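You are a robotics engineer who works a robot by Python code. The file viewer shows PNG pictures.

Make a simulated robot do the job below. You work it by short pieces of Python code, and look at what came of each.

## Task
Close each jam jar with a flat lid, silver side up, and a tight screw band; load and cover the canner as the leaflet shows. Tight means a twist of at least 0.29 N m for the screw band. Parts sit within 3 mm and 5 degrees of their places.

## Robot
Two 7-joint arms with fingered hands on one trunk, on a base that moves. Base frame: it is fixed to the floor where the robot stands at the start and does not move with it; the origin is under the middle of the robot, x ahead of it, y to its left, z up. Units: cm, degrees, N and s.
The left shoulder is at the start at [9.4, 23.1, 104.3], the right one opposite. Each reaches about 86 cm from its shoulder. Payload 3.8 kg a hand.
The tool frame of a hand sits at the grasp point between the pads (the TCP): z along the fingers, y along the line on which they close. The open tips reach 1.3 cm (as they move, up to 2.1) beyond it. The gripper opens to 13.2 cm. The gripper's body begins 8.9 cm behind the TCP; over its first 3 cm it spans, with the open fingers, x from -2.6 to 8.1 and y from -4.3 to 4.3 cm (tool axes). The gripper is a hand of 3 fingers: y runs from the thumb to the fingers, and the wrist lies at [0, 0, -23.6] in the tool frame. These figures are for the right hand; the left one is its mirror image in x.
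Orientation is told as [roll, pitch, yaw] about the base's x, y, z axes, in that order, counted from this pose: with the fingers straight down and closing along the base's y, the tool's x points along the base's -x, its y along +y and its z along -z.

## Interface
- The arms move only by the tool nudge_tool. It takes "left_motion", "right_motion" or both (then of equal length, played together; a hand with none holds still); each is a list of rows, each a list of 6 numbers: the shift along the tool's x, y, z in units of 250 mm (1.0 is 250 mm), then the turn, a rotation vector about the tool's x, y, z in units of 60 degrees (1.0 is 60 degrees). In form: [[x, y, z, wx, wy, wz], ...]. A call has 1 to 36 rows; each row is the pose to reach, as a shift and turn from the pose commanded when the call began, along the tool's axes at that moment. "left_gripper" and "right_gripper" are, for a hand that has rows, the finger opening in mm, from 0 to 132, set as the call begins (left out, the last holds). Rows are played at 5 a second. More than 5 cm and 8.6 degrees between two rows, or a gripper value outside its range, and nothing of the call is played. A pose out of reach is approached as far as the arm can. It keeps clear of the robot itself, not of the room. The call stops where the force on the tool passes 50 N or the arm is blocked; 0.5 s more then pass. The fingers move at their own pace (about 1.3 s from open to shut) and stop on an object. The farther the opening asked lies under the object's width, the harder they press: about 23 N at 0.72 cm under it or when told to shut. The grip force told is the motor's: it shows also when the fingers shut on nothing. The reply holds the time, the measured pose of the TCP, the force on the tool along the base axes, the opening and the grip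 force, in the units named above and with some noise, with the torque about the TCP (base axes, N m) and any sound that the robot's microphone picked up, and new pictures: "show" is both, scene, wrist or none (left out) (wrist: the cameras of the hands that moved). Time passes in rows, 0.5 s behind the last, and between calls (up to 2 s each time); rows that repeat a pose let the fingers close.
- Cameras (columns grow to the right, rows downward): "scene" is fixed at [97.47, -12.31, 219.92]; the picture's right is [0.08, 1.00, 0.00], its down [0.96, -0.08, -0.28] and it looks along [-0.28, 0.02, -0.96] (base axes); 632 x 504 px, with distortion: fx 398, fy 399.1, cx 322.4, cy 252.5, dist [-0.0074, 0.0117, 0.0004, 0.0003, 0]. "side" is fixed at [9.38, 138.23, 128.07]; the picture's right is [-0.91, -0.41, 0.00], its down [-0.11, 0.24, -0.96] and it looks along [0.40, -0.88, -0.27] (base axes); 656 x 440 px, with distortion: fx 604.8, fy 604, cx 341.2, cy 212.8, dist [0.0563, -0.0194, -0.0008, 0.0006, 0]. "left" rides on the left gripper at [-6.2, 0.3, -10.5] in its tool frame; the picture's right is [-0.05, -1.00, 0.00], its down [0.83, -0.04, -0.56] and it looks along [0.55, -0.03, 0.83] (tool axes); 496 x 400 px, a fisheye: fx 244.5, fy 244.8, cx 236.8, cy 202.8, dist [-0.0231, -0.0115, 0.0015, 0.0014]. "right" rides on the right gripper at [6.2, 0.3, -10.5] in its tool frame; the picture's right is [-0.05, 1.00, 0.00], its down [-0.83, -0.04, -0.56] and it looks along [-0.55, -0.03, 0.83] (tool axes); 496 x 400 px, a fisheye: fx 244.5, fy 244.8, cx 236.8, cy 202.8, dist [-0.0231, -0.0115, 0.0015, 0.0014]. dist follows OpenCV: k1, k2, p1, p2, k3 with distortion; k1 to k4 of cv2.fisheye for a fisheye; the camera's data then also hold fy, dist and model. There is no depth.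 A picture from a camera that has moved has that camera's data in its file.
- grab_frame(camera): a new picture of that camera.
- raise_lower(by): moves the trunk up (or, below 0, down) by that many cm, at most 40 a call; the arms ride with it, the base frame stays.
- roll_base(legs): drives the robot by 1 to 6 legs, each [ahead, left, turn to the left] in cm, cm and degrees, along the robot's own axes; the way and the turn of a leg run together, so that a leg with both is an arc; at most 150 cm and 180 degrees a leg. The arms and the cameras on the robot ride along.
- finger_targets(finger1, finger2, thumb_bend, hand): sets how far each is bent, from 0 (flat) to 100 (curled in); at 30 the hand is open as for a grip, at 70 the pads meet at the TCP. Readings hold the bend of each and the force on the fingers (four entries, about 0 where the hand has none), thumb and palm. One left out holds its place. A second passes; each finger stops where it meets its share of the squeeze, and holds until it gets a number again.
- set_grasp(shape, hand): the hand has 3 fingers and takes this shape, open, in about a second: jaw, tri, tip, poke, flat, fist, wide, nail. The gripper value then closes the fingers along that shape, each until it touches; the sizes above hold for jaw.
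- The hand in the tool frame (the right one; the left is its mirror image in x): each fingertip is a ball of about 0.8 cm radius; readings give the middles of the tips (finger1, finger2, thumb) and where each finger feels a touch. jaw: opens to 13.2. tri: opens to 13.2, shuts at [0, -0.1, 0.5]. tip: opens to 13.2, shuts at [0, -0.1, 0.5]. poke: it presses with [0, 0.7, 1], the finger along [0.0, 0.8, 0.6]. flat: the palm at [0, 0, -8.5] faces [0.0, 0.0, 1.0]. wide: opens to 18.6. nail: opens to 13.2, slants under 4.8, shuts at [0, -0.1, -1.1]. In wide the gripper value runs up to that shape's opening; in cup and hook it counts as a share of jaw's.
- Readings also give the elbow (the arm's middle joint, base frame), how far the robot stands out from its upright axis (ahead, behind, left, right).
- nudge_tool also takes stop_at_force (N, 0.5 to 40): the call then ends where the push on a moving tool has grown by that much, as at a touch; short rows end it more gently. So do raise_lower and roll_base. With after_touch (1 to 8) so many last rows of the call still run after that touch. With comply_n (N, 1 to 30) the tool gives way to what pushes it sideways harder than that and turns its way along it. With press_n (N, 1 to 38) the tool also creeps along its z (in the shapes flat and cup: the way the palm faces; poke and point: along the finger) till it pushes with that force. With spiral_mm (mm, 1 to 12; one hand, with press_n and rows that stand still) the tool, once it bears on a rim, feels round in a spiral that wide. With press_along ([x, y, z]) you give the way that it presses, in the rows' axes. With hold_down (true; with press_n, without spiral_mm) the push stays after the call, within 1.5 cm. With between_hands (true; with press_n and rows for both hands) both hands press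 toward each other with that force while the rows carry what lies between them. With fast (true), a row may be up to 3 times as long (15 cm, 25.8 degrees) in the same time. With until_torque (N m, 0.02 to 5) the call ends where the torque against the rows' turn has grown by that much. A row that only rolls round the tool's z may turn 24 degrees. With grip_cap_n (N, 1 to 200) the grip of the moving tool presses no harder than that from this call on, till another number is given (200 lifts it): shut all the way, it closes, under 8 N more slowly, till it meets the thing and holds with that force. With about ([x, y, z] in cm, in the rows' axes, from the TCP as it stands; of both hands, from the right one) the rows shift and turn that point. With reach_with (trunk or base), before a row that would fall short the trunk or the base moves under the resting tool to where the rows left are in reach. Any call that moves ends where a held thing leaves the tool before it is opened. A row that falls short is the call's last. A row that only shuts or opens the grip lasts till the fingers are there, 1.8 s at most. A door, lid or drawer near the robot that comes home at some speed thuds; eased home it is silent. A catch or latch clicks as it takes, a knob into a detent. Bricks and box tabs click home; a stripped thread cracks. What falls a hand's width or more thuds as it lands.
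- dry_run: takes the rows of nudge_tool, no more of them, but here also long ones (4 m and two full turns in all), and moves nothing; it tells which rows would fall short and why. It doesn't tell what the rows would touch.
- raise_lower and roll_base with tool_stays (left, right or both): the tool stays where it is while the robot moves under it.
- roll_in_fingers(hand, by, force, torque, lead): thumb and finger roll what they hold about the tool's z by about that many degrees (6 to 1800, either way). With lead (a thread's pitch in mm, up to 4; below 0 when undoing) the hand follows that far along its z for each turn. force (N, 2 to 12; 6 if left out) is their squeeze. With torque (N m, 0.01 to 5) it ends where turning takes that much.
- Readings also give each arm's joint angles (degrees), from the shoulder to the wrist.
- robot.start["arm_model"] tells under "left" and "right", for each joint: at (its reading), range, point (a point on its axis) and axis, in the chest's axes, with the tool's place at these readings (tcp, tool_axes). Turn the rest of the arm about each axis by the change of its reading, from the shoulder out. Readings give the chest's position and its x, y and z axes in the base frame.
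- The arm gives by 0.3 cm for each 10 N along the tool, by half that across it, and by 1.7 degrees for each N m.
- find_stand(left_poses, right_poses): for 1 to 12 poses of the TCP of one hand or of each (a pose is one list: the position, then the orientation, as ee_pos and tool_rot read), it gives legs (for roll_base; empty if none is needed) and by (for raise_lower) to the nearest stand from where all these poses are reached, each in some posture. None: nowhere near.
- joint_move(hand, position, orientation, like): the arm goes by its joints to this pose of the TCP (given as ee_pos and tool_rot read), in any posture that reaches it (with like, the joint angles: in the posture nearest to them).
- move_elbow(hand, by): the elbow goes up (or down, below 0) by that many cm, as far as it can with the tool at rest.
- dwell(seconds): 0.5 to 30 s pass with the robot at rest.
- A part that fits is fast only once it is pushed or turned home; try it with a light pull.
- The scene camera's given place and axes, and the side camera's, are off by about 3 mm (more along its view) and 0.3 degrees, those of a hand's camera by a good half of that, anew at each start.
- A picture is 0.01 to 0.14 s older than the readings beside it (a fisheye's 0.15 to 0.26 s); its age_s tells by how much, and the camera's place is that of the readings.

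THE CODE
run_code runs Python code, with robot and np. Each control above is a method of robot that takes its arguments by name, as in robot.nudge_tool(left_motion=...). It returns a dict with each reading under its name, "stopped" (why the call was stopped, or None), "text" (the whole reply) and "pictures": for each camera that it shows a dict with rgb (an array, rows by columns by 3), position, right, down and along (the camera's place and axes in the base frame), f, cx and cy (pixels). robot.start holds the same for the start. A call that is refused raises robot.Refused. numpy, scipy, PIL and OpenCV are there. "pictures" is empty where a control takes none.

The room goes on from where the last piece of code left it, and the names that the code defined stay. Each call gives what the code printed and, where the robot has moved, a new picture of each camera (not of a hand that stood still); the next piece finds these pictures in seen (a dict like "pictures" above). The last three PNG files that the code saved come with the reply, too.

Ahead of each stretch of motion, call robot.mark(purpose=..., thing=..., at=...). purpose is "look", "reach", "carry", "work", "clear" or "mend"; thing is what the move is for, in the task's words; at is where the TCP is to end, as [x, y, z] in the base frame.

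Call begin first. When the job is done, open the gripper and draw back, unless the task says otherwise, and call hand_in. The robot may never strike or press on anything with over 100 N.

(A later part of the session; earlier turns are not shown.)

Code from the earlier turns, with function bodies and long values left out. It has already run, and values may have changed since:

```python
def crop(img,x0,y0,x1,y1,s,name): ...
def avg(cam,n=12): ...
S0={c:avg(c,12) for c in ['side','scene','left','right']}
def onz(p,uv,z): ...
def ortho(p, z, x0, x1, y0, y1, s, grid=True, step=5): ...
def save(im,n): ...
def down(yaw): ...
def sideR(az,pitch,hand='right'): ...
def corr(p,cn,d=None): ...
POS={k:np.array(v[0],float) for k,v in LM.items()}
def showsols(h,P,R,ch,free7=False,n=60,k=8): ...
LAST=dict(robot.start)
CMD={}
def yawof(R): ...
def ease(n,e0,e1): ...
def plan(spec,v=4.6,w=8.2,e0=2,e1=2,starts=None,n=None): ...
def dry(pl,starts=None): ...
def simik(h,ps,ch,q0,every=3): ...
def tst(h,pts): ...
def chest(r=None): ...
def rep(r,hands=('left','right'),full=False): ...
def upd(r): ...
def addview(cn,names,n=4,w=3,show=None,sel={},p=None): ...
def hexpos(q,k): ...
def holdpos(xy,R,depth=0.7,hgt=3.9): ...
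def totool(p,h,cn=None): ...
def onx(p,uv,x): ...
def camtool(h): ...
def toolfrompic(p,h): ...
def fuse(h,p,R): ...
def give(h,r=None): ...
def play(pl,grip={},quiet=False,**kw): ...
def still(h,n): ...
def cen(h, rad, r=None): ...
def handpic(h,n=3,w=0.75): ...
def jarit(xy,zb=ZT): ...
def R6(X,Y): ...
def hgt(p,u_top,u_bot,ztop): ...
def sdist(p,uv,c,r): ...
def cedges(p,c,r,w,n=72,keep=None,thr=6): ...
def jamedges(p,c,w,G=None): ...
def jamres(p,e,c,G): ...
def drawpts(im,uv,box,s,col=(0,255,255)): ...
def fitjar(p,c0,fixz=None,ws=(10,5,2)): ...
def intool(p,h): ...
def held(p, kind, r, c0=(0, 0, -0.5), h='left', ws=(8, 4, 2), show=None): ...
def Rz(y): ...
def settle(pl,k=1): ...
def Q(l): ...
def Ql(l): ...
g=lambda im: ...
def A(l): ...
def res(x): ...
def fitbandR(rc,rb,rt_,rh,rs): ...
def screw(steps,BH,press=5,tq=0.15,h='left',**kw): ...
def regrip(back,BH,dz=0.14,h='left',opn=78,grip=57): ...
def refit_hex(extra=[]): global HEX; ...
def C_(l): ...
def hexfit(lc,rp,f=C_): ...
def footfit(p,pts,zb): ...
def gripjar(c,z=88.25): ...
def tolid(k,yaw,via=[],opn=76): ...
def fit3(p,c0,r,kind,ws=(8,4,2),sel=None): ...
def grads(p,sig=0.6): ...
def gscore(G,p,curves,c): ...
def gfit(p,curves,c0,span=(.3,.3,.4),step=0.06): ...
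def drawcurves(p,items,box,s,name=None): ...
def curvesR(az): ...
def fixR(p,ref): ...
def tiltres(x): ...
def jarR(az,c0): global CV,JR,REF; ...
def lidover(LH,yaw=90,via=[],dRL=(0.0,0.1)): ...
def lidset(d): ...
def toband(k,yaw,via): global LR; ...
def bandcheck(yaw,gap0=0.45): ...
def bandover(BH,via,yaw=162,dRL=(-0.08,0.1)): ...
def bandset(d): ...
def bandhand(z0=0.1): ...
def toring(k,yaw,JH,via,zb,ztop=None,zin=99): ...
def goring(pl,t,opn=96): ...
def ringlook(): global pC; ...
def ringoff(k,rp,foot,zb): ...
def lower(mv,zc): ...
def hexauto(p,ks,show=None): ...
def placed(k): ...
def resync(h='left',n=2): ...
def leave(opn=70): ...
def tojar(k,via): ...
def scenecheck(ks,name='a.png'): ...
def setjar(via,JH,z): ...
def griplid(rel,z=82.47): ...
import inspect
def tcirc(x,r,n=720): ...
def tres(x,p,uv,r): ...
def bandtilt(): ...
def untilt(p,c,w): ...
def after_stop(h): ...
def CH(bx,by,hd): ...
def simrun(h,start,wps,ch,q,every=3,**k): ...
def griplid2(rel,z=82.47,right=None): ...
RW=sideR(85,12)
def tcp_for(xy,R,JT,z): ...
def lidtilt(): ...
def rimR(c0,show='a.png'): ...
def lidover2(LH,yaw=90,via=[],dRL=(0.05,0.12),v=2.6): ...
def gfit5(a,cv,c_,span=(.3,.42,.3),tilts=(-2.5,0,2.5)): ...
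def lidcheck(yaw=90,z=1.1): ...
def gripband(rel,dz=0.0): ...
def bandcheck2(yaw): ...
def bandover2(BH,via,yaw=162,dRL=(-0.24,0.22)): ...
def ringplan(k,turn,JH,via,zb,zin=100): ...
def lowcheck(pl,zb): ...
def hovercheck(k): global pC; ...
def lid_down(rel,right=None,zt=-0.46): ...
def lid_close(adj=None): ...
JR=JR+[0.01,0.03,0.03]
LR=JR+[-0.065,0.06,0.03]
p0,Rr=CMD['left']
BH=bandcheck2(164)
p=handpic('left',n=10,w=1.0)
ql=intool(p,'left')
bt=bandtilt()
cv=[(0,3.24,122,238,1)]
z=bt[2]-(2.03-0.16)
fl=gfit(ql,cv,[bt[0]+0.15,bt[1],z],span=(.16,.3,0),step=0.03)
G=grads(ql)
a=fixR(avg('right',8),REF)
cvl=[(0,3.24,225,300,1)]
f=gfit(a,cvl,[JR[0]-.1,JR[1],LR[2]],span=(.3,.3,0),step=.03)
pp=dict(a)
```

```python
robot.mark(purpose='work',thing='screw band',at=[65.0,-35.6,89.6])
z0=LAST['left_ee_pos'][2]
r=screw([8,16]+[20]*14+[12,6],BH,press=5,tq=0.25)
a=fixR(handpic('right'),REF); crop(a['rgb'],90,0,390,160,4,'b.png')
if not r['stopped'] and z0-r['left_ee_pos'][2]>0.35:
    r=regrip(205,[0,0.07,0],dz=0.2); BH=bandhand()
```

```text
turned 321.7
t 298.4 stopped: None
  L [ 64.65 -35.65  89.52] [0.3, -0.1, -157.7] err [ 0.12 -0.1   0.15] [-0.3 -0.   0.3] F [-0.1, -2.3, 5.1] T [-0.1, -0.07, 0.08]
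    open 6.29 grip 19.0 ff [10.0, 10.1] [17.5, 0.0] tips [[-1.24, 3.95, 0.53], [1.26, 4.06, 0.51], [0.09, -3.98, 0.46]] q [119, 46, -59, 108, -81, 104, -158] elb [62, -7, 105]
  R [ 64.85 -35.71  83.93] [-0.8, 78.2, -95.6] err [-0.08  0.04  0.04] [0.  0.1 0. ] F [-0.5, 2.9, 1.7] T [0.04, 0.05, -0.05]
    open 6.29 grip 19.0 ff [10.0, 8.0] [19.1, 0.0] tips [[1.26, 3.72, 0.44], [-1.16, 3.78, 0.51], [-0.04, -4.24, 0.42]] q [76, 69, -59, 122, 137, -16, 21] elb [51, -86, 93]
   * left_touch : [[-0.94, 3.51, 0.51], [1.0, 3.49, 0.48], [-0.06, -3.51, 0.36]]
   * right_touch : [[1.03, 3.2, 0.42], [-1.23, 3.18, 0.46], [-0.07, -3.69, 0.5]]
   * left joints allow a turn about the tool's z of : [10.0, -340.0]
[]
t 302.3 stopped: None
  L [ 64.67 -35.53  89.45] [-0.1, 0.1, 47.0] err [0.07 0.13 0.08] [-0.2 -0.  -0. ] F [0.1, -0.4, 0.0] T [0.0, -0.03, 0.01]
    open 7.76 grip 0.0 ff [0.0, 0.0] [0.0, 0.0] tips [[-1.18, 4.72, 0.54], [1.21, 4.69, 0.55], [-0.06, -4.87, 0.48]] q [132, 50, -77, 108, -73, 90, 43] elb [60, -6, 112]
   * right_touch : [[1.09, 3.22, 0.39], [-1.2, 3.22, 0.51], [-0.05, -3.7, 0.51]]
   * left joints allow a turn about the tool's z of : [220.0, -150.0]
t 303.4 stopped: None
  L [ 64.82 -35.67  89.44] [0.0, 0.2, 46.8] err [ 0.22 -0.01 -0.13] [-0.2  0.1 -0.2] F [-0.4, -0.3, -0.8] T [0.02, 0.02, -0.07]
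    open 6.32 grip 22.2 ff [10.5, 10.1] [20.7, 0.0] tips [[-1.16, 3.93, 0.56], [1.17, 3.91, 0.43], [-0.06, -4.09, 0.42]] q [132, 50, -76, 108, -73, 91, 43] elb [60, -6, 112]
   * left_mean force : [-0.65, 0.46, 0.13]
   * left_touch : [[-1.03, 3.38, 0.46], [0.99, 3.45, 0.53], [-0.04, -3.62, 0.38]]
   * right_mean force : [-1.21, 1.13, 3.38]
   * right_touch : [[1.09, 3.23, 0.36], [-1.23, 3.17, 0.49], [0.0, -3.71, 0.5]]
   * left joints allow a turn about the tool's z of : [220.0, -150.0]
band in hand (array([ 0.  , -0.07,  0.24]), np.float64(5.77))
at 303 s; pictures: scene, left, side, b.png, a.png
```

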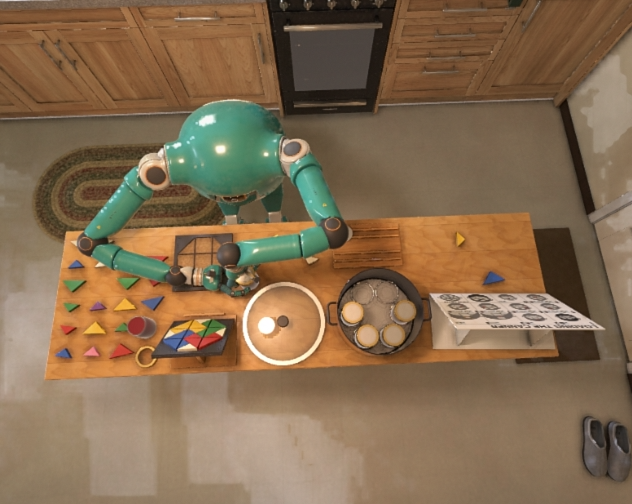

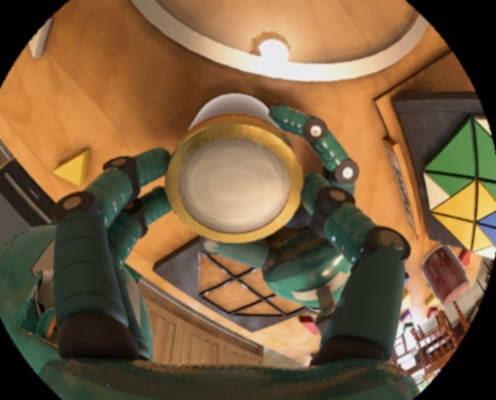

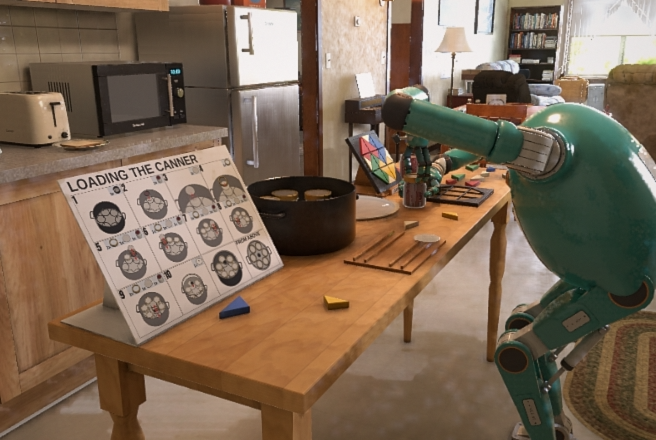

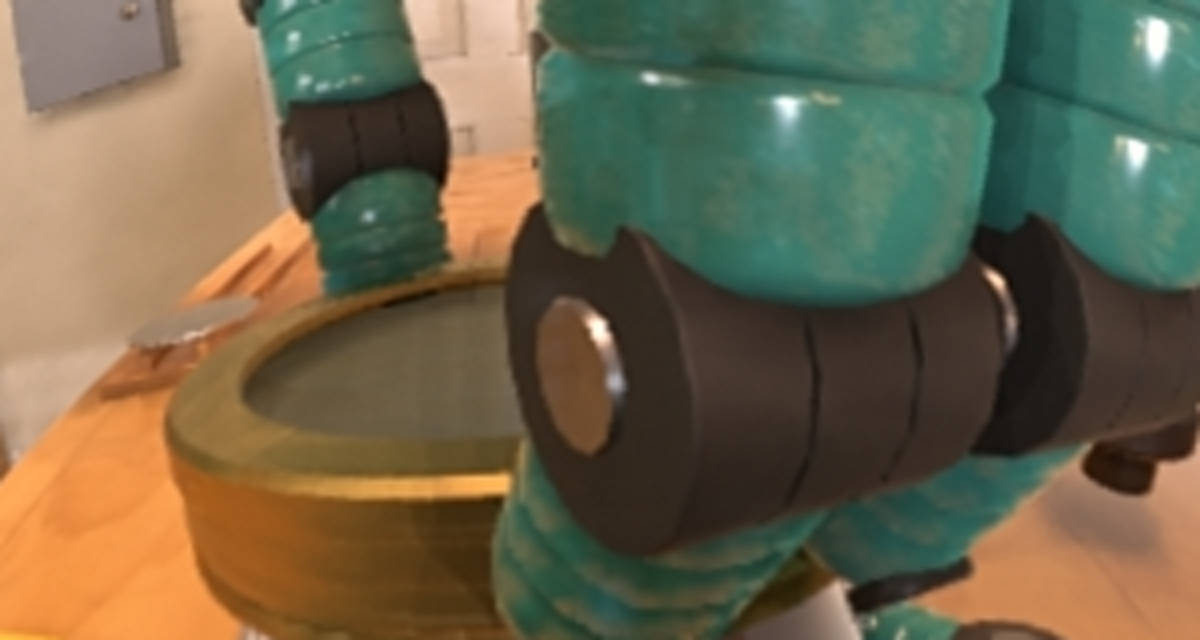

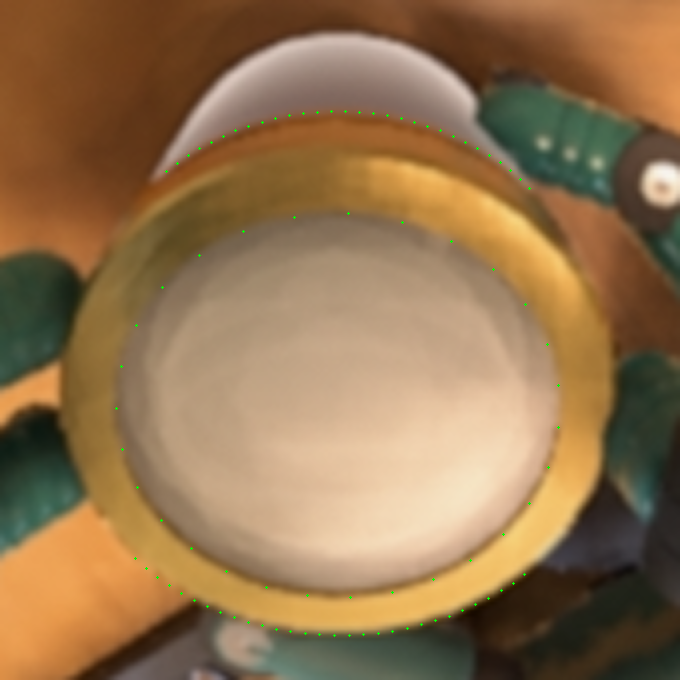

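```python
def tighten(BH):
    r=screw([5,9]+[10]*9+[8,7,6,5]+[3]*18,BH,press=4,tq=0.36)
    if r['stopped']:
        after_stop('left'); after_stop('right')
        tz=(r['left_wrist_torque'][2]-r['right_wrist_torque'][2])/2; need=float(np.clip((0.45-tz)/0.085,1,3.4)); print('twist now',tz,'need',need)
        r=screw([need/2,need/2,0],BH,press=None,tq=None)
    return bandhand(0.1)
BH=tighten(BH)
```

```text
turned 139.2
t 307.8 stopped: stopped in row 20 (left hand): the torque grew by the amount asked; the commanded pose is now the measured one
  L [ 64.71 -35.7   89.15] [0.1, 0.0, -92.2] err [-0.12  0.01  0.02] [-0.  -0.1  0.1] F [0.2, 0.8, 0.6] T [-0.01, -0.04, 0.05]
    open 6.3 grip 18.8 ff [9.9, 10.4] [19.7, 0.1] tips [[-1.16, 3.93, 0.56], [1.17, 3.91, 0.43], [-0.06, -4.09, 0.42]] q [122, 47, -64, 107, -80, 100, -93] elb [61, -7, 107]
  R [ 65.02 -35.9   84.02] [-1.2, 78.3, -96.6] err [ 0.1  -0.15  0.13] [ 0.1  0.2 -0.6] F [0.0, 0.9, 2.7] T [0.04, 0.06, -0.09]
    open 6.32 grip 18.9 ff [10.1, 8.8] [19.2, 0.0] tips [[1.26, 3.72, 0.44], [-1.2, 3.74, 0.51], [-0.04, -4.24, 0.42]] q [77, 69, -60, 122, 137, -14, 22] elb [51, -86, 93]
   * left_touch : [[-1.1, 3.34, 0.6], [0.99, 3.48, 0.57], [-0.08, -3.54, 0.36]]
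   * right_touch : [[1.07, 3.24, 0.41], [-1.17, 3.2, 0.34], [-0.01, -3.66, 0.44]]
   * left joints allow a turn about the tool's z of : [80.0, -270.0]
['stopped in row 20 (left hand): the torque grew by the amount asked; the commanded pose is now the measured one']
twist now 0.07 need 3.4
turned 2.8
t 308.7 stopped: None
  L [ 64.89 -35.59  89.1 ] [0.1, 0.1, -95.0] err [0.18 0.13 0.08] [ 0.1 -0.   0.6] F [-0.3, -0.5, 2.5] T [0.01, 0.0, 0.5]
    open 6.29 grip 18.5 ff [9.5, 9.9] [18.0, 0.0] tips [[-1.16, 3.93, 0.56], [1.17, 3.91, 0.43], [-0.06, -4.09, 0.42]] q [122, 47, -64, 107, -80, 100, -96] elb [61, -7, 107]
  R [ 65.06 -35.92  84.02] [-1.1, 78.3, -97.0] err [ 0.04 -0.    0.04] [-0.  -0.  -0.5] F [0.2, -0.1, 0.9] T [0.02, 0.04, -0.4]
    open 6.28 grip 19.0 ff [10.3, 8.6] [18.6, 0.0] tips [[1.17, 3.66, 0.4], [-1.2, 3.74, 0.51], [-0.04, -4.24, 0.42]] q [77, 69, -60, 122, 137, -14, 22] elb [51, -86, 93]
   * left_touch : [[-1.18, 3.4, 0.49], [0.98, 3.3, 0.49], [-0.06, -3.63, 0.2]]
   * right_touch : [[1.08, 3.27, 0.5], [-1.21, 3.22, 0.36], [0.02, -3.67, 0.36]]
   * left joints allow a turn about the tool's z of : [70.0, -290.0]
[]
band in hand (array([ 0.05, -0.11,  0.16]), np.float64(5.4))
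at 309 s; pictures: scene, left, side, a.png
```

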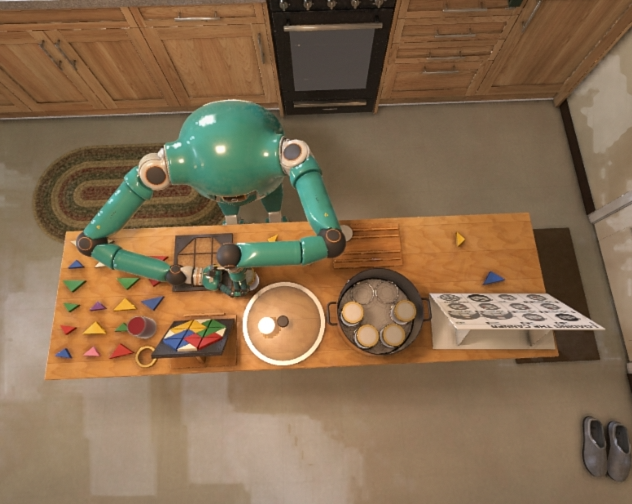

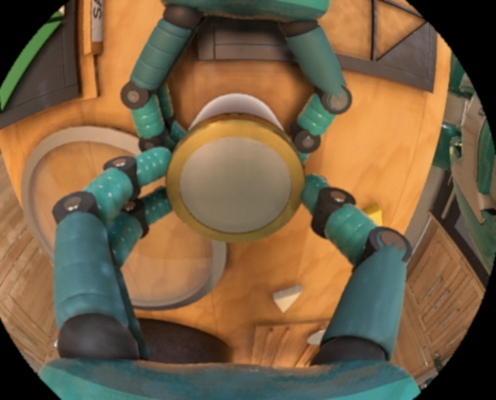

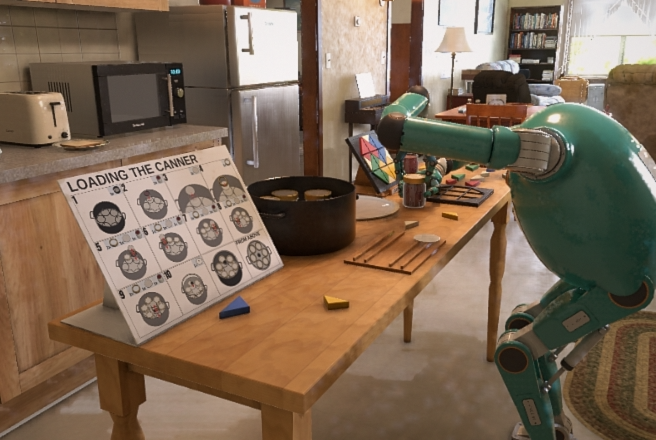

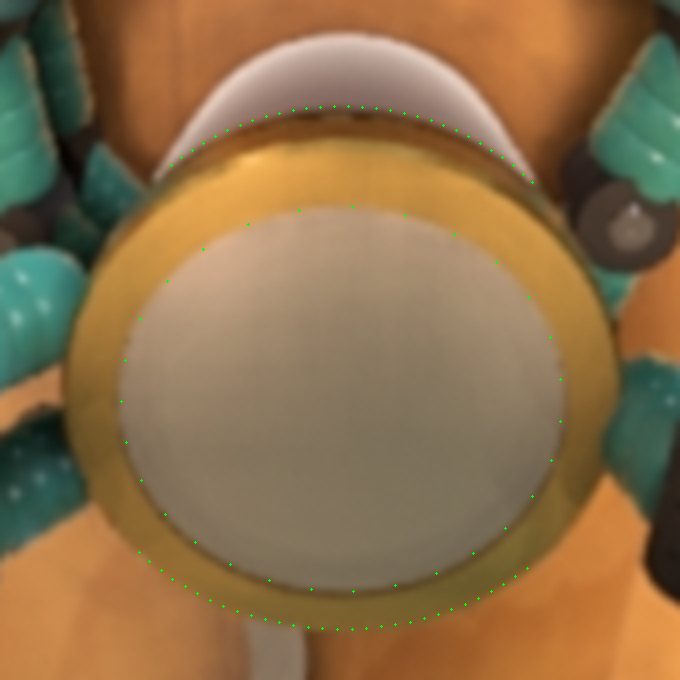

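```python
c=POS['n0']+[0.15,-0.05,0]
for yaw in(60,90):
    pl=plan({'left':[([65,-20,98],None,5),([56,-2,92],None,4),([c[0],c[1],82.4],down(yaw) if yaw<80 else 185)]}); print(yaw,dry(pl).split('\n')[:2])
showsols('left',np.r_[c[:2],82.4],down(70),chest(),n=30,k=4)
ps=corr(avg('side',6),'side'); crop(g(ps['rgb']),400,190,656,440,4,'a.png')
pS=corr(avg('scene',6),'scene'); crop(g(S0['scene']['rgb']),260,130,400,230,7,'b.png')
```

```text
60 ['every row is in reach', 'left fingertips at the last pose, as now bent (base frame): [[47.7, 2.8, 82.1], [46.4, 0.7, 82.1], [54.0, -2.3, 82.2]]']
90 ['every row is in reach', 'left fingertips at the last pose, as now bent (base frame): [[46.5, 1.0, 82.1], [46.5, -1.4, 82.1], [54.5, -0.3, 82.2]]']
left [50.1 -0.3 82.4] 11
   q [ 169.   16.  130.  143.   70.   47. -122.] elbow [ 52. -23. 126.] wrist [ 50.  -0. 106.] marg 1
   q [ 53. 144. -41. 142. -60.  49.   6.] elbow [ 28.   8. 125.] wrist [ 50.  -0. 106.] marg 2
   q [ 162.   10.  124.  143. -105.  -56.   54.] elbow [ 55. -25. 122.] wrist [ 50.  -0. 106.] marg 1
   q [  78.  134.  -56.  143.  109.  -64. -165.] elbow [ 26.  13. 118.] wrist [ 50.  -0. 106.] marg 1
   q [-39.  93.  73. 138. -80.  86.  23.] elbow [ 26.  18. 108.] wrist [ 50.  -0. 106.] marg 6
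   q [ 169.  136. -130.  143.   92. -100. -159.] elbow [ 26.  17. 101.] wrist [ 50.  -0. 106.] marg 1
at 309 s; pictures: scene, side, a.png, b.png
```

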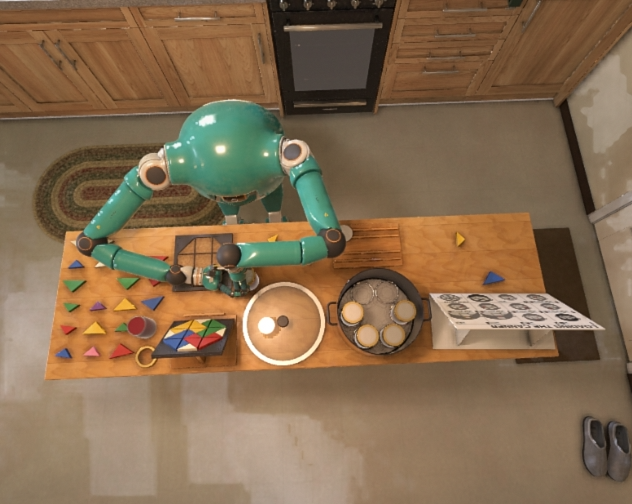

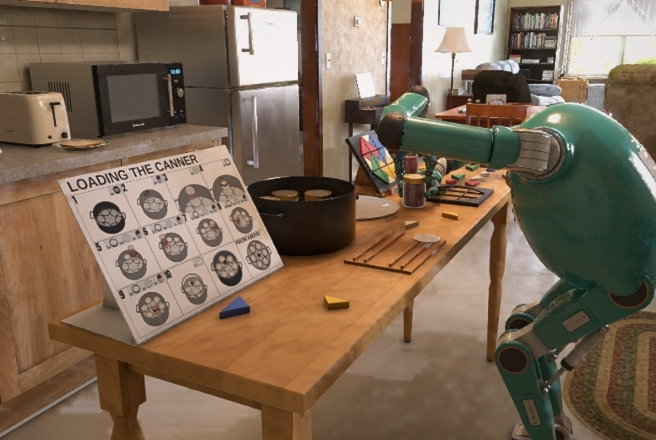

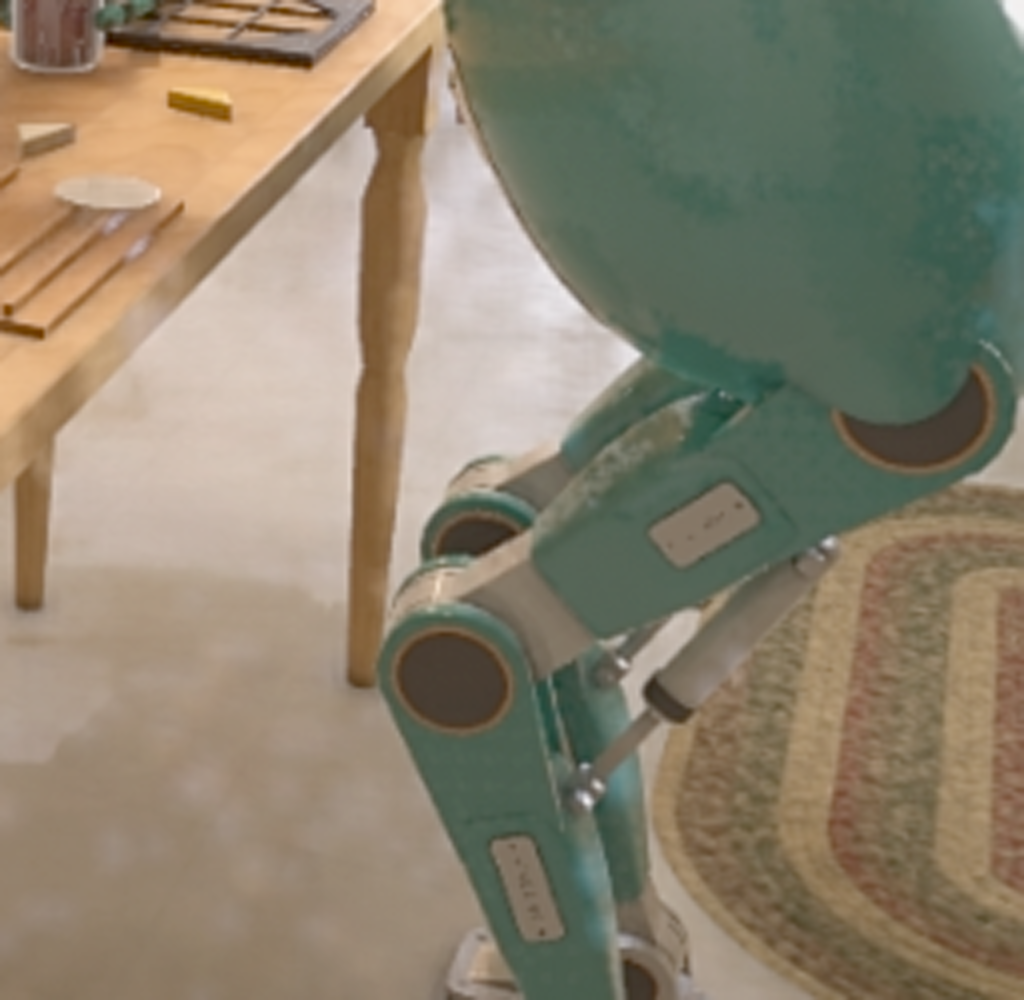

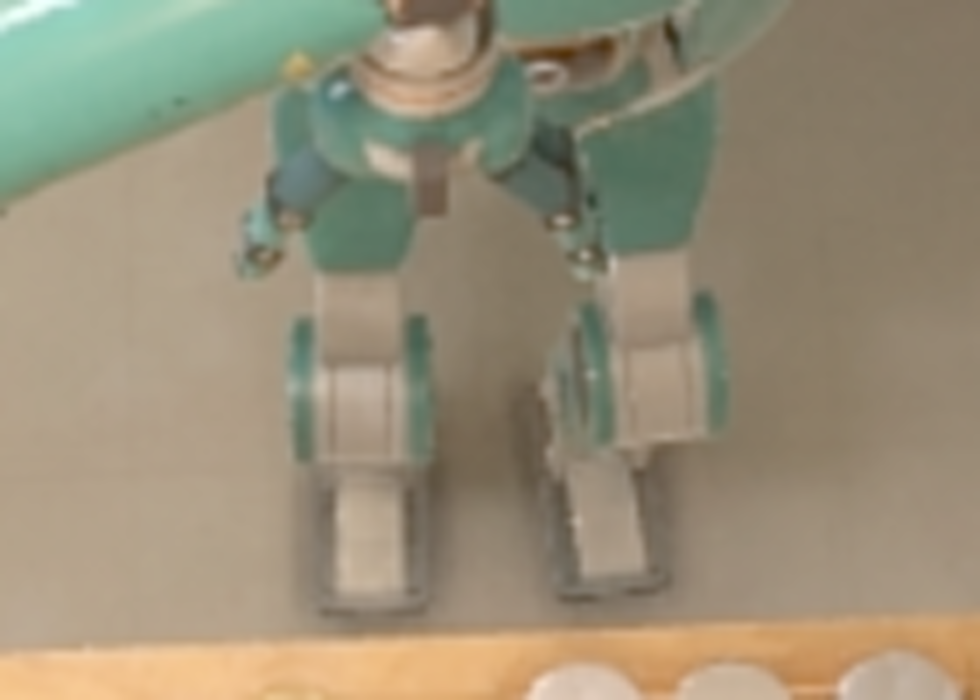

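```python
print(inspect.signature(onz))
print('leg',onz(ps,np.array([[400+362/4,190+687/4]]),0))
s0=corr(S0['scene'],'scene'); print('feet',onz(s0,np.array([[260+320/7,130+612/7],[260+668/7,130+592/7]]),2),'knee',onz(s0,np.array([[260+290/7,130+460/7]]),45))
c0=(np.array(LAST['chest position'])-[20.7,-38.3,0],chest()[1])
for b in[(23.5,-60,-20),(23,-65,-15),(22.5,-74,0),(23,-70,-10)]:
    ch=CH(*b); print('=== base',b)
    showsols('left',np.r_[POS['B6'][:2],81.7],down(10),ch,n=16,k=2)
    showsols('left',np.r_[POS['B6'][:2],93],down(10),ch,n=16,k=2)
    for az in(35,60):
        R=sideR(az,12); print('az',az,end=' '); showsols('right',holdpos(POS['J6'][:2],R,depth=.2,hgt=4),R,ch,n=30,k=4)
save(ortho(pS,80.6,68,98,-90,-50,28),'a.png')
```

```text
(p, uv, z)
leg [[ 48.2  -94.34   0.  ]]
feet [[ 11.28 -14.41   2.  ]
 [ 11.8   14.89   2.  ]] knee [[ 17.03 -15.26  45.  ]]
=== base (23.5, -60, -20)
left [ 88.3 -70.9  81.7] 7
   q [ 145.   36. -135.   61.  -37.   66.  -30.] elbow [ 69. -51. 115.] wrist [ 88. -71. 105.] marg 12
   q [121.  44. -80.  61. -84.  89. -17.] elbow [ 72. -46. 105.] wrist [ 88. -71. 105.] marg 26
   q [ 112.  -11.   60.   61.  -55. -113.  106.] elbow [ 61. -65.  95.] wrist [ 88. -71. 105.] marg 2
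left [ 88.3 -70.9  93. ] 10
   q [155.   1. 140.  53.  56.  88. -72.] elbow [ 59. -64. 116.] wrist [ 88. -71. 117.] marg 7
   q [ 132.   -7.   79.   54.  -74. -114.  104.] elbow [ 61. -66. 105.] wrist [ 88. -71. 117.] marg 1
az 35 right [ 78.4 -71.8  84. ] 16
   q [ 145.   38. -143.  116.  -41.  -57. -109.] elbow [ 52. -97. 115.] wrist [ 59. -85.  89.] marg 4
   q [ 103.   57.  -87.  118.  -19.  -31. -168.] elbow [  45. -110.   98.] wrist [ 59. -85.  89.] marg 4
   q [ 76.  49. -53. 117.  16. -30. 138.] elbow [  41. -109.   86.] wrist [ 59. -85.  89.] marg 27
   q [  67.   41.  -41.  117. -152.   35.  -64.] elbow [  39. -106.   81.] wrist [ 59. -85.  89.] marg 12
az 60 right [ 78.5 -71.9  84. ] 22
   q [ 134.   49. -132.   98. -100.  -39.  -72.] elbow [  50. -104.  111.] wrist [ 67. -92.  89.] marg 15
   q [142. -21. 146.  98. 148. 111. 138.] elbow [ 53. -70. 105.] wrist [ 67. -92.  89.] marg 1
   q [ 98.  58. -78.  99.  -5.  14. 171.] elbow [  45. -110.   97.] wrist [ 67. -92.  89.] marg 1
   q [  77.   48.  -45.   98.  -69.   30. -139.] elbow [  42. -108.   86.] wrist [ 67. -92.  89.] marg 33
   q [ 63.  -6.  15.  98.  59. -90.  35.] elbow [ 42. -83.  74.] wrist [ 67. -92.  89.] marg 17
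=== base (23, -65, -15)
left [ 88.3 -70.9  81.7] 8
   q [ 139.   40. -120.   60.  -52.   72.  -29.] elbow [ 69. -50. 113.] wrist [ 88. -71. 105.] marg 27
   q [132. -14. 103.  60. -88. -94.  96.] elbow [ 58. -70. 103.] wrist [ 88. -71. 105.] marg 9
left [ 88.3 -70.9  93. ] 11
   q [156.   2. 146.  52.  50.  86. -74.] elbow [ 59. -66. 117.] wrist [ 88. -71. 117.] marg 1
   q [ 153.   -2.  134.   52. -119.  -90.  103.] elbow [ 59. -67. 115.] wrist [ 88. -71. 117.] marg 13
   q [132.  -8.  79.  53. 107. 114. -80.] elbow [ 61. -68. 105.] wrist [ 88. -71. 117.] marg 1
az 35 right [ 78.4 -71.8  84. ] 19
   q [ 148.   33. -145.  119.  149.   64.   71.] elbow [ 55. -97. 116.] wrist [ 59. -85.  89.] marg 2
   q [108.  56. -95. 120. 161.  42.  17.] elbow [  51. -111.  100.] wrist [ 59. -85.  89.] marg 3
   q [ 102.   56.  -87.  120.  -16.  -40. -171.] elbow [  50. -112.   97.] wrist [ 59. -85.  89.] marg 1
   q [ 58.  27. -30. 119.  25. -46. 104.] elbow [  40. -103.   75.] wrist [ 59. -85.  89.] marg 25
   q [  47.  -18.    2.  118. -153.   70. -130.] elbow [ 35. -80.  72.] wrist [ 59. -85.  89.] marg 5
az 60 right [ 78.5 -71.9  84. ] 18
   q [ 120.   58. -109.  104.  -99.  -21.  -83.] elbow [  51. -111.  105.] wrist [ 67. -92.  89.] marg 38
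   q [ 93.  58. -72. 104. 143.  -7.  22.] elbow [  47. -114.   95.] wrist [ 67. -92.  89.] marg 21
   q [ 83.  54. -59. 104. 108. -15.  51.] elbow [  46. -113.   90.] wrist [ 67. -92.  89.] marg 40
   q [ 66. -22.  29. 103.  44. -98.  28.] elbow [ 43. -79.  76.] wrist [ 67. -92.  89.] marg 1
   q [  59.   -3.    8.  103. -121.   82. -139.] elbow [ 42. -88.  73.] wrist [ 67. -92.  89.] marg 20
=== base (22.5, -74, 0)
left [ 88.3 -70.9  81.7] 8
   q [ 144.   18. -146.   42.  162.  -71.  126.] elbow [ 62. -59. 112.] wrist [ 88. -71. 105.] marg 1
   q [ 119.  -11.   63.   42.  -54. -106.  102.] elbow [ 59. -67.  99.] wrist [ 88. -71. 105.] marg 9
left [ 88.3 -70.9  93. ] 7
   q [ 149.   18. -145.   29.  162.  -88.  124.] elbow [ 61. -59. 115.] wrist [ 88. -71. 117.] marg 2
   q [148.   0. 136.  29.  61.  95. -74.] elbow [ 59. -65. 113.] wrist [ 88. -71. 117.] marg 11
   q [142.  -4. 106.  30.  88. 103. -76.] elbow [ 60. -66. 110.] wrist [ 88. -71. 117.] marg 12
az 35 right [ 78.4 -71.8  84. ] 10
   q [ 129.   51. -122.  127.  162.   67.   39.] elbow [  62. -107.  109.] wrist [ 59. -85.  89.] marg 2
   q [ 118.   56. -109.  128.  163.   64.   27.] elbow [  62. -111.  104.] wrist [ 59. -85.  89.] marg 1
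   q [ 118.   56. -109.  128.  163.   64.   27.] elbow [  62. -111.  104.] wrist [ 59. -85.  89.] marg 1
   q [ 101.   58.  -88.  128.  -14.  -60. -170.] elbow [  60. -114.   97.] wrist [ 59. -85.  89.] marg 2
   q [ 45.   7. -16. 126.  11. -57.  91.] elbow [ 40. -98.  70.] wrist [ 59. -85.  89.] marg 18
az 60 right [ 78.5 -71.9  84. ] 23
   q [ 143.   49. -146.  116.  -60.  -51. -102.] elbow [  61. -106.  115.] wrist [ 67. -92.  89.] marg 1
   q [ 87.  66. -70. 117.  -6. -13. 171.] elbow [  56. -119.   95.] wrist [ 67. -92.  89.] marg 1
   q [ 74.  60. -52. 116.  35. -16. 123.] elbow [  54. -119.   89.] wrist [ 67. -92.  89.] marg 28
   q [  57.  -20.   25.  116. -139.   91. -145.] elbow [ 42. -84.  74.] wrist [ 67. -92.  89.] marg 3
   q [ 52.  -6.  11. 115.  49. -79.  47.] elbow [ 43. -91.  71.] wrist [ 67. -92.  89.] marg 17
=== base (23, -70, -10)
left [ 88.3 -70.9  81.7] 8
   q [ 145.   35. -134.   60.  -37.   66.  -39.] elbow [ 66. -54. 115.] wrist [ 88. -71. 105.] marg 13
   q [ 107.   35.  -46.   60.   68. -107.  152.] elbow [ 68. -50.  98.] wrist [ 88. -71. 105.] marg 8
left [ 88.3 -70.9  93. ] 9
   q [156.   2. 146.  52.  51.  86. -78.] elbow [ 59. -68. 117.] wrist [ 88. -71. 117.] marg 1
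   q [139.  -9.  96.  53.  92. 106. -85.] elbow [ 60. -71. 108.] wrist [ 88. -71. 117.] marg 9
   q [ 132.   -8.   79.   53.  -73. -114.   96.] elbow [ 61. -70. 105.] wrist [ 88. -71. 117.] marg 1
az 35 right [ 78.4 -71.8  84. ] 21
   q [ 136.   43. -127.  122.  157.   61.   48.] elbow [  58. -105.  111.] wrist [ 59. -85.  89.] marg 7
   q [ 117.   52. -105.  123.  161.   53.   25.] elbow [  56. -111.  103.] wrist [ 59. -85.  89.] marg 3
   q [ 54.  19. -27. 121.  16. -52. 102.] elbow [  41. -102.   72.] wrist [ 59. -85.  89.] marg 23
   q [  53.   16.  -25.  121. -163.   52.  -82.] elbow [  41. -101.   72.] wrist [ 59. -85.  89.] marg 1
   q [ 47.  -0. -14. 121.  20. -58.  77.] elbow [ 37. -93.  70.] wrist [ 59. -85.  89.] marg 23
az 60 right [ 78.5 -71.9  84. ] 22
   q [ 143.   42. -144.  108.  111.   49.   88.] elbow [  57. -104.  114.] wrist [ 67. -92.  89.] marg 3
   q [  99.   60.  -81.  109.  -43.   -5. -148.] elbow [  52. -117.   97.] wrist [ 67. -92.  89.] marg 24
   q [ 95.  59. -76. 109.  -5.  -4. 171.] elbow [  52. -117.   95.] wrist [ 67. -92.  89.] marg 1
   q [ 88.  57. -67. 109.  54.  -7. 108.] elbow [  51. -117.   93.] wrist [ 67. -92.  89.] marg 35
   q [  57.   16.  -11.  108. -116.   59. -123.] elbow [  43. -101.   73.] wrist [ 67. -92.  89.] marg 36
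at 309 s; pictures: a.png
```

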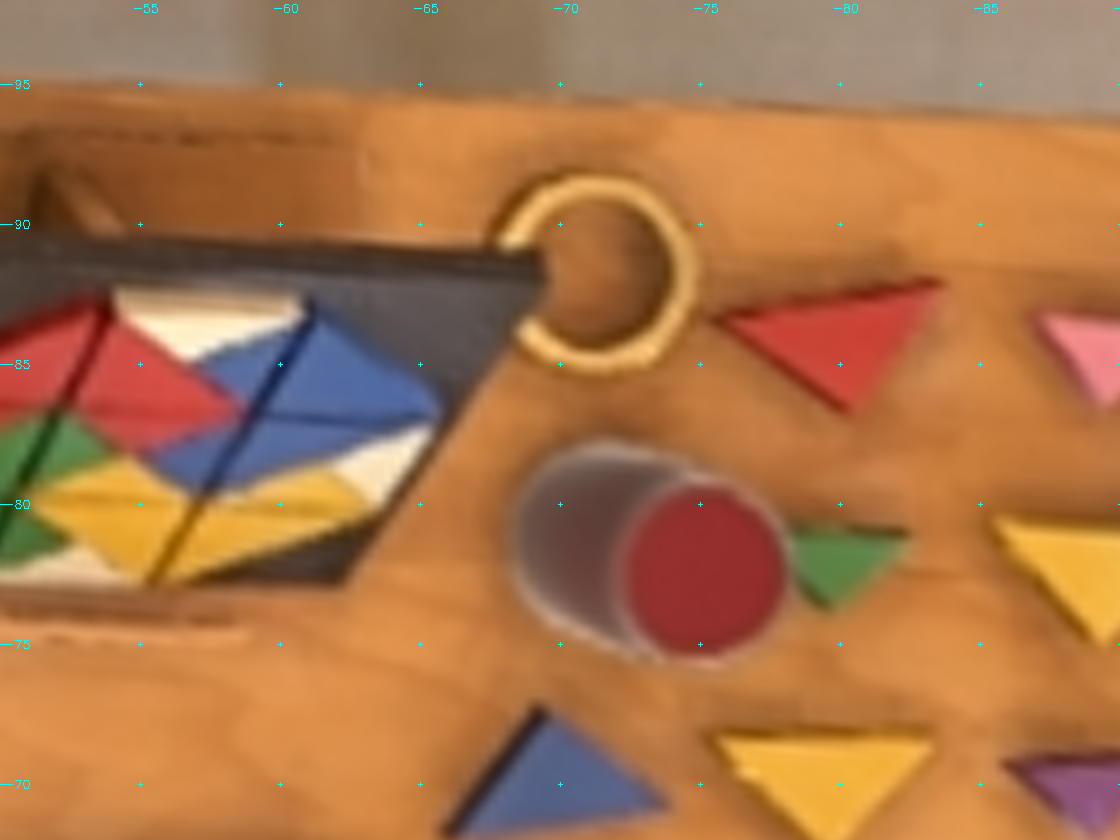

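```python
zb=9.2; y0=yawof(CMD['left'][1])
wps,t=ringplan('nl',-16-y0,BH,[([65.2,-34.5,98.5],None,4),([68.5,-10,105],None,8),([73.3,11.6,105],None,4)],zb)
p0=CMD['right'][0]; wr=[(p0-4.5*RW[:,2],None,3),([65.5,-41.5,92.5],RW)]
pl=settle(plan({'left':wps,'right':wr},v=4.2,e0=2,e1=3)); d=dry(pl); print(d.split('\n')[0],len(pl['left'])); lowcheck(pl,zb)
pr=plan({'right':wr},v=2.0); pl['right']=(pr['right']+[pr['right'][-1]]*36)[:len(pl['left'])]
for (p,R),(p2,_) in zip(pl['left'],pl['right']): print(p.round(1),round(yawof(R)),p2.round(1),end=' | ')
assert d.startswith('every')
robot.mark(purpose='clear',thing='jam jar',at=[65.5,-41.5,92.5])
r=play({'right':still('right',1)},grip={'right':96},quiet=True)
robot.mark(purpose='carry',thing='jam jar',at=[float(t[0]),float(t[1]),90.4])
r=play(pl); e=hovercheck('nl')
```

```text
every row is in reach 20
[ 64.7 -35.7  90.4] -96 [ 65.  -36.5  84.1] | [ 64.8 -35.6  93. ] -96 [ 64.9 -37.8  84.4] | [ 65.1 -34.7  96.9] -90 [ 64.8 -39.5  85.3] | [ 65.6 -31.6  99.2] -84 [ 64.9 -40.5  86.9] | [ 66.1 -27.7 100.3] -79 [ 65.1 -40.9  88.7] | [ 66.6 -23.9 101.3] -73 [ 65.3 -41.2  90.6] | [ 67.1 -20.1 102.3] -67 [ 65.4 -41.4  91.9] | [ 67.7 -16.2 103.3] -62 [ 65.5 -41.5  92.5] | [ 68.3 -12.3 104.1] -56 [ 65.5 -41.5  92.5] | [ 69.   -8.4 104.7] -51 [ 65.5 -41.5  92.5] | [ 69.7  -4.5 105. ] -45 [ 65.5 -41.5  92.5] | [ 70.6  -0.6 105. ] -39 [ 65.5 -41.5  92.5] | [ 71.5   3.3 105. ] -34 [ 65.5 -41.5  92.5] | [ 72.3   7.2 105. ] -28 [ 65.5 -41.5  92.5] | [ 73.2  11.  104.2] -23 [ 65.5 -41.5  92.5] | [ 73.4  12.4 100.6] -17 [ 65.5 -41.5  92.5] | [73.5 12.6 97.6] -16 [ 65.5 -41.5  92.5] | [73.5 12.6 95.6] -16 [ 65.5 -41.5  92.5] | [73.5 12.6 94.6] -16 [ 65.5 -41.5  92.5] | [73.5 12.6 94.6] -16 [ 65.5 -41.5  92.5] | t 315.5 stopped: None
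  L [73.81 12.55 94.68] [0.0, 0.2, -16.5] err [ 0.36 -0.06  0.08] [ 0.1  0.2 -0.5] F [0.7, 0.3, -4.6] T [-0.02, 0.0, -0.01]
    open 6.26 grip 17.7 ff [9.1, 8.6] [17.3, 0.0] tips [[-1.16, 3.93, 0.56], [1.17, 3.79, 0.53], [-0.06, -4.09, 0.42]] q [129, 94, -87, 71, -77, 101, -101] elb [45, 12, 112]
  R [ 65.64 -41.38  92.38] [0.6, 78.1, -93.9] err [ 0.14  0.12 -0.12] [ 0.1 -0.1  0.5] F [0.9, -0.4, 0.5] T [0.0, 0.01, 0.02]
    open 9.52 grip 0.1 ff [0.0, 0.0] [0.0, 0.0] tips [[1.19, 5.54, 0.47], [-1.24, 5.61, 0.6], [0.07, -5.55, 0.44]] q [74, 80, -44, 125, 144, -26, 26] elb [47, -89, 98]
   * left_touch : [[-1.09, 3.37, 0.52], [1.05, 3.24, 0.47], [-0.04, -3.56, 0.31]]
   * left joints allow a turn about the tool's z of : [70.0, -270.0]
   * right joints allow a turn about the tool's z of : [160.0, -230.0]
band in hand (array([ 0.12, -0.1 ,  0.16]), np.float64(5.98))
(array([-0.07,  0.03, -0.17]), np.float64(0.71), 334) band - ring [ 0.36 -0.07 10.78] | by readings [ 0.43 -0.07 10.74]
at 315 s; pictures: scene, right, left, side, b.png, a.png
```

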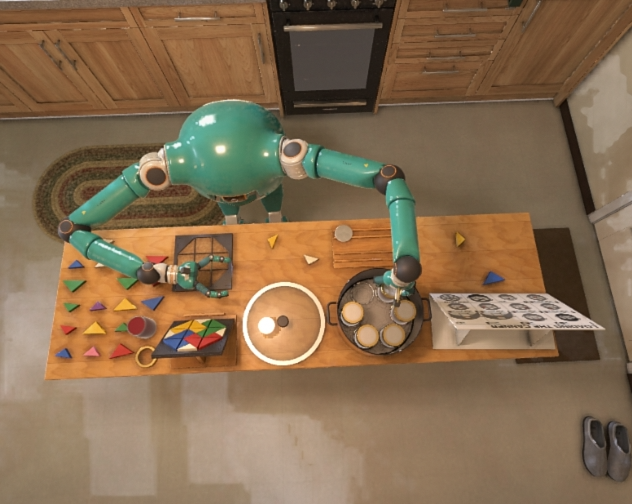

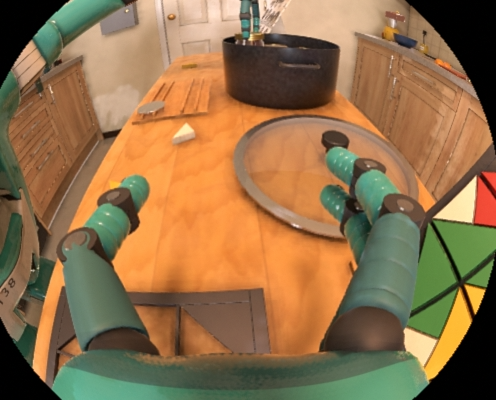

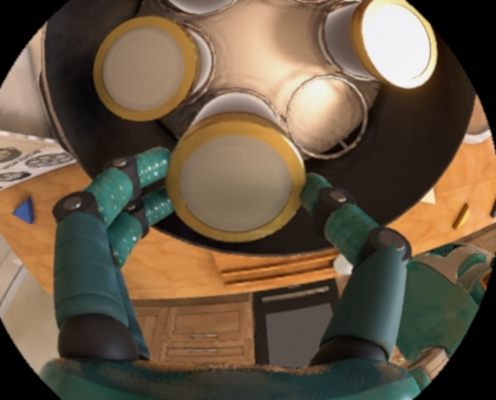

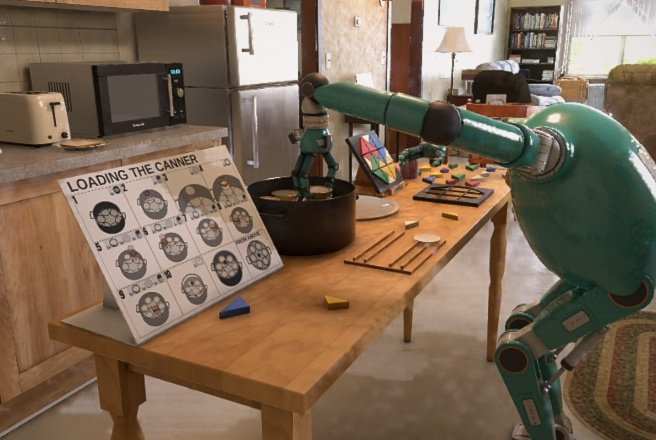

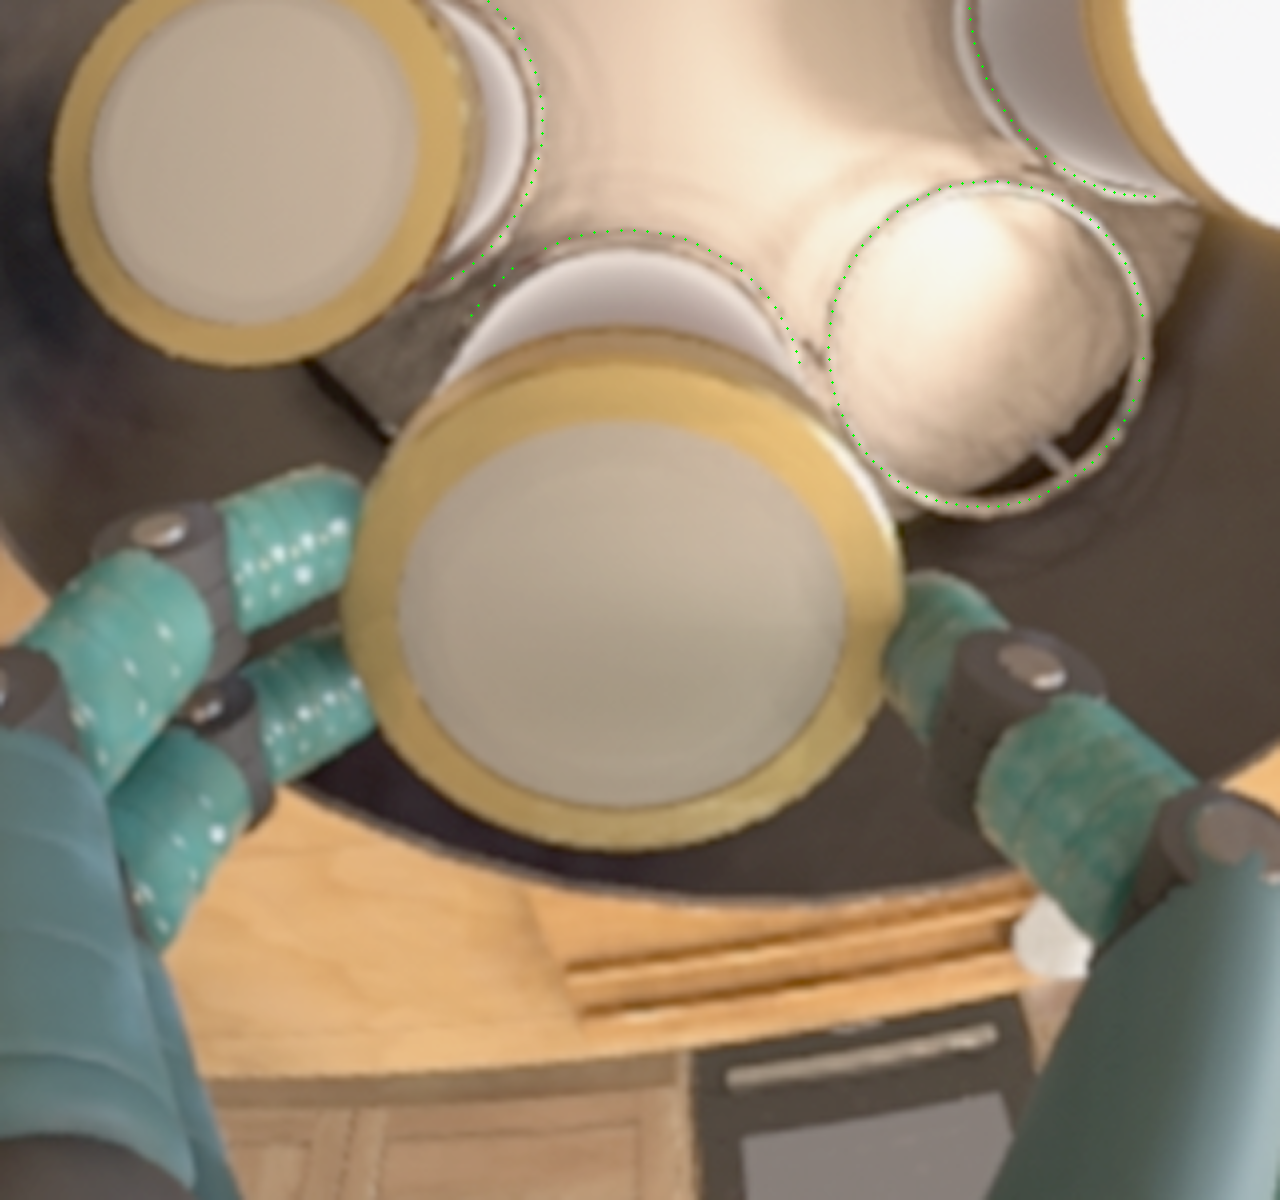

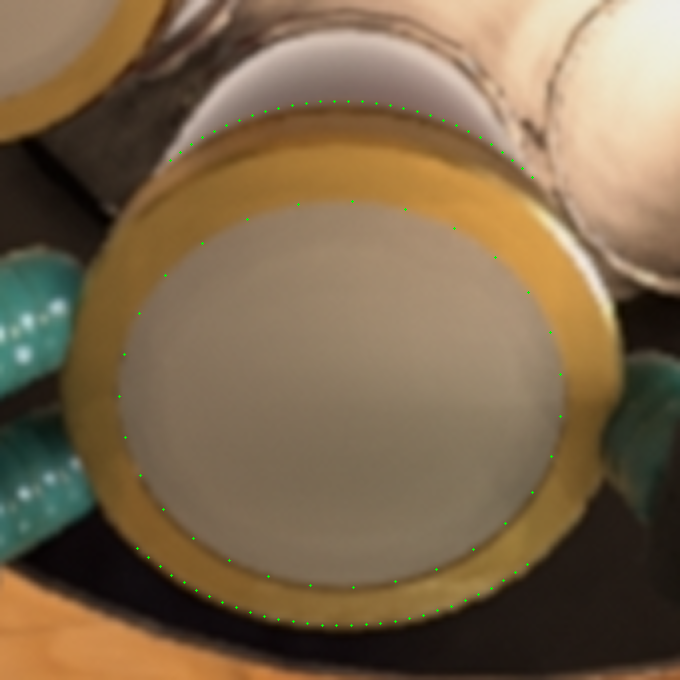

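```python
r=lower(np.array([-0.32,0.07]),90.4); e=placed('nl')
```

```text
t 319.3 stopped: stopped in row 17 (left hand): the force on the tool changed by as much as was asked; the commanded pose now lies on the row's line, as far along as the tool got
  L [73.44 12.67 90.35] [0.0, 0.2, -16.5] err [0.19 0.01 0.71] [ 0.1  0.2 -0.5] F [-0.3, 0.6, -1.2] T [0.0, -0.02, 0.04]
    open 6.23 grip 17.4 ff [8.6, 8.2] [16.9, 0.1] tips [[-1.16, 3.93, 0.56], [1.17, 3.79, 0.53], [-0.06, -4.09, 0.42]] q [124, 96, -87, 76, -76, 95, -100] elb [44, 13, 111]
   * left_touch : [[-1.06, 3.4, 0.53], [1.0, 3.34, 0.54], [-0.07, -3.62, 0.32]]
   * left joints allow a turn about the tool's z of : [70.0, -270.0]
band in hand (array([ 0.12, -0.11,  0.17]), np.float64(6.27))
(array([ 0.04, -0.04, -0.11]), np.float64(0.8), 315) band - ring [0.01 0.04 6.52]
at 319 s; pictures: scene, left, side, b.png, a.png
```

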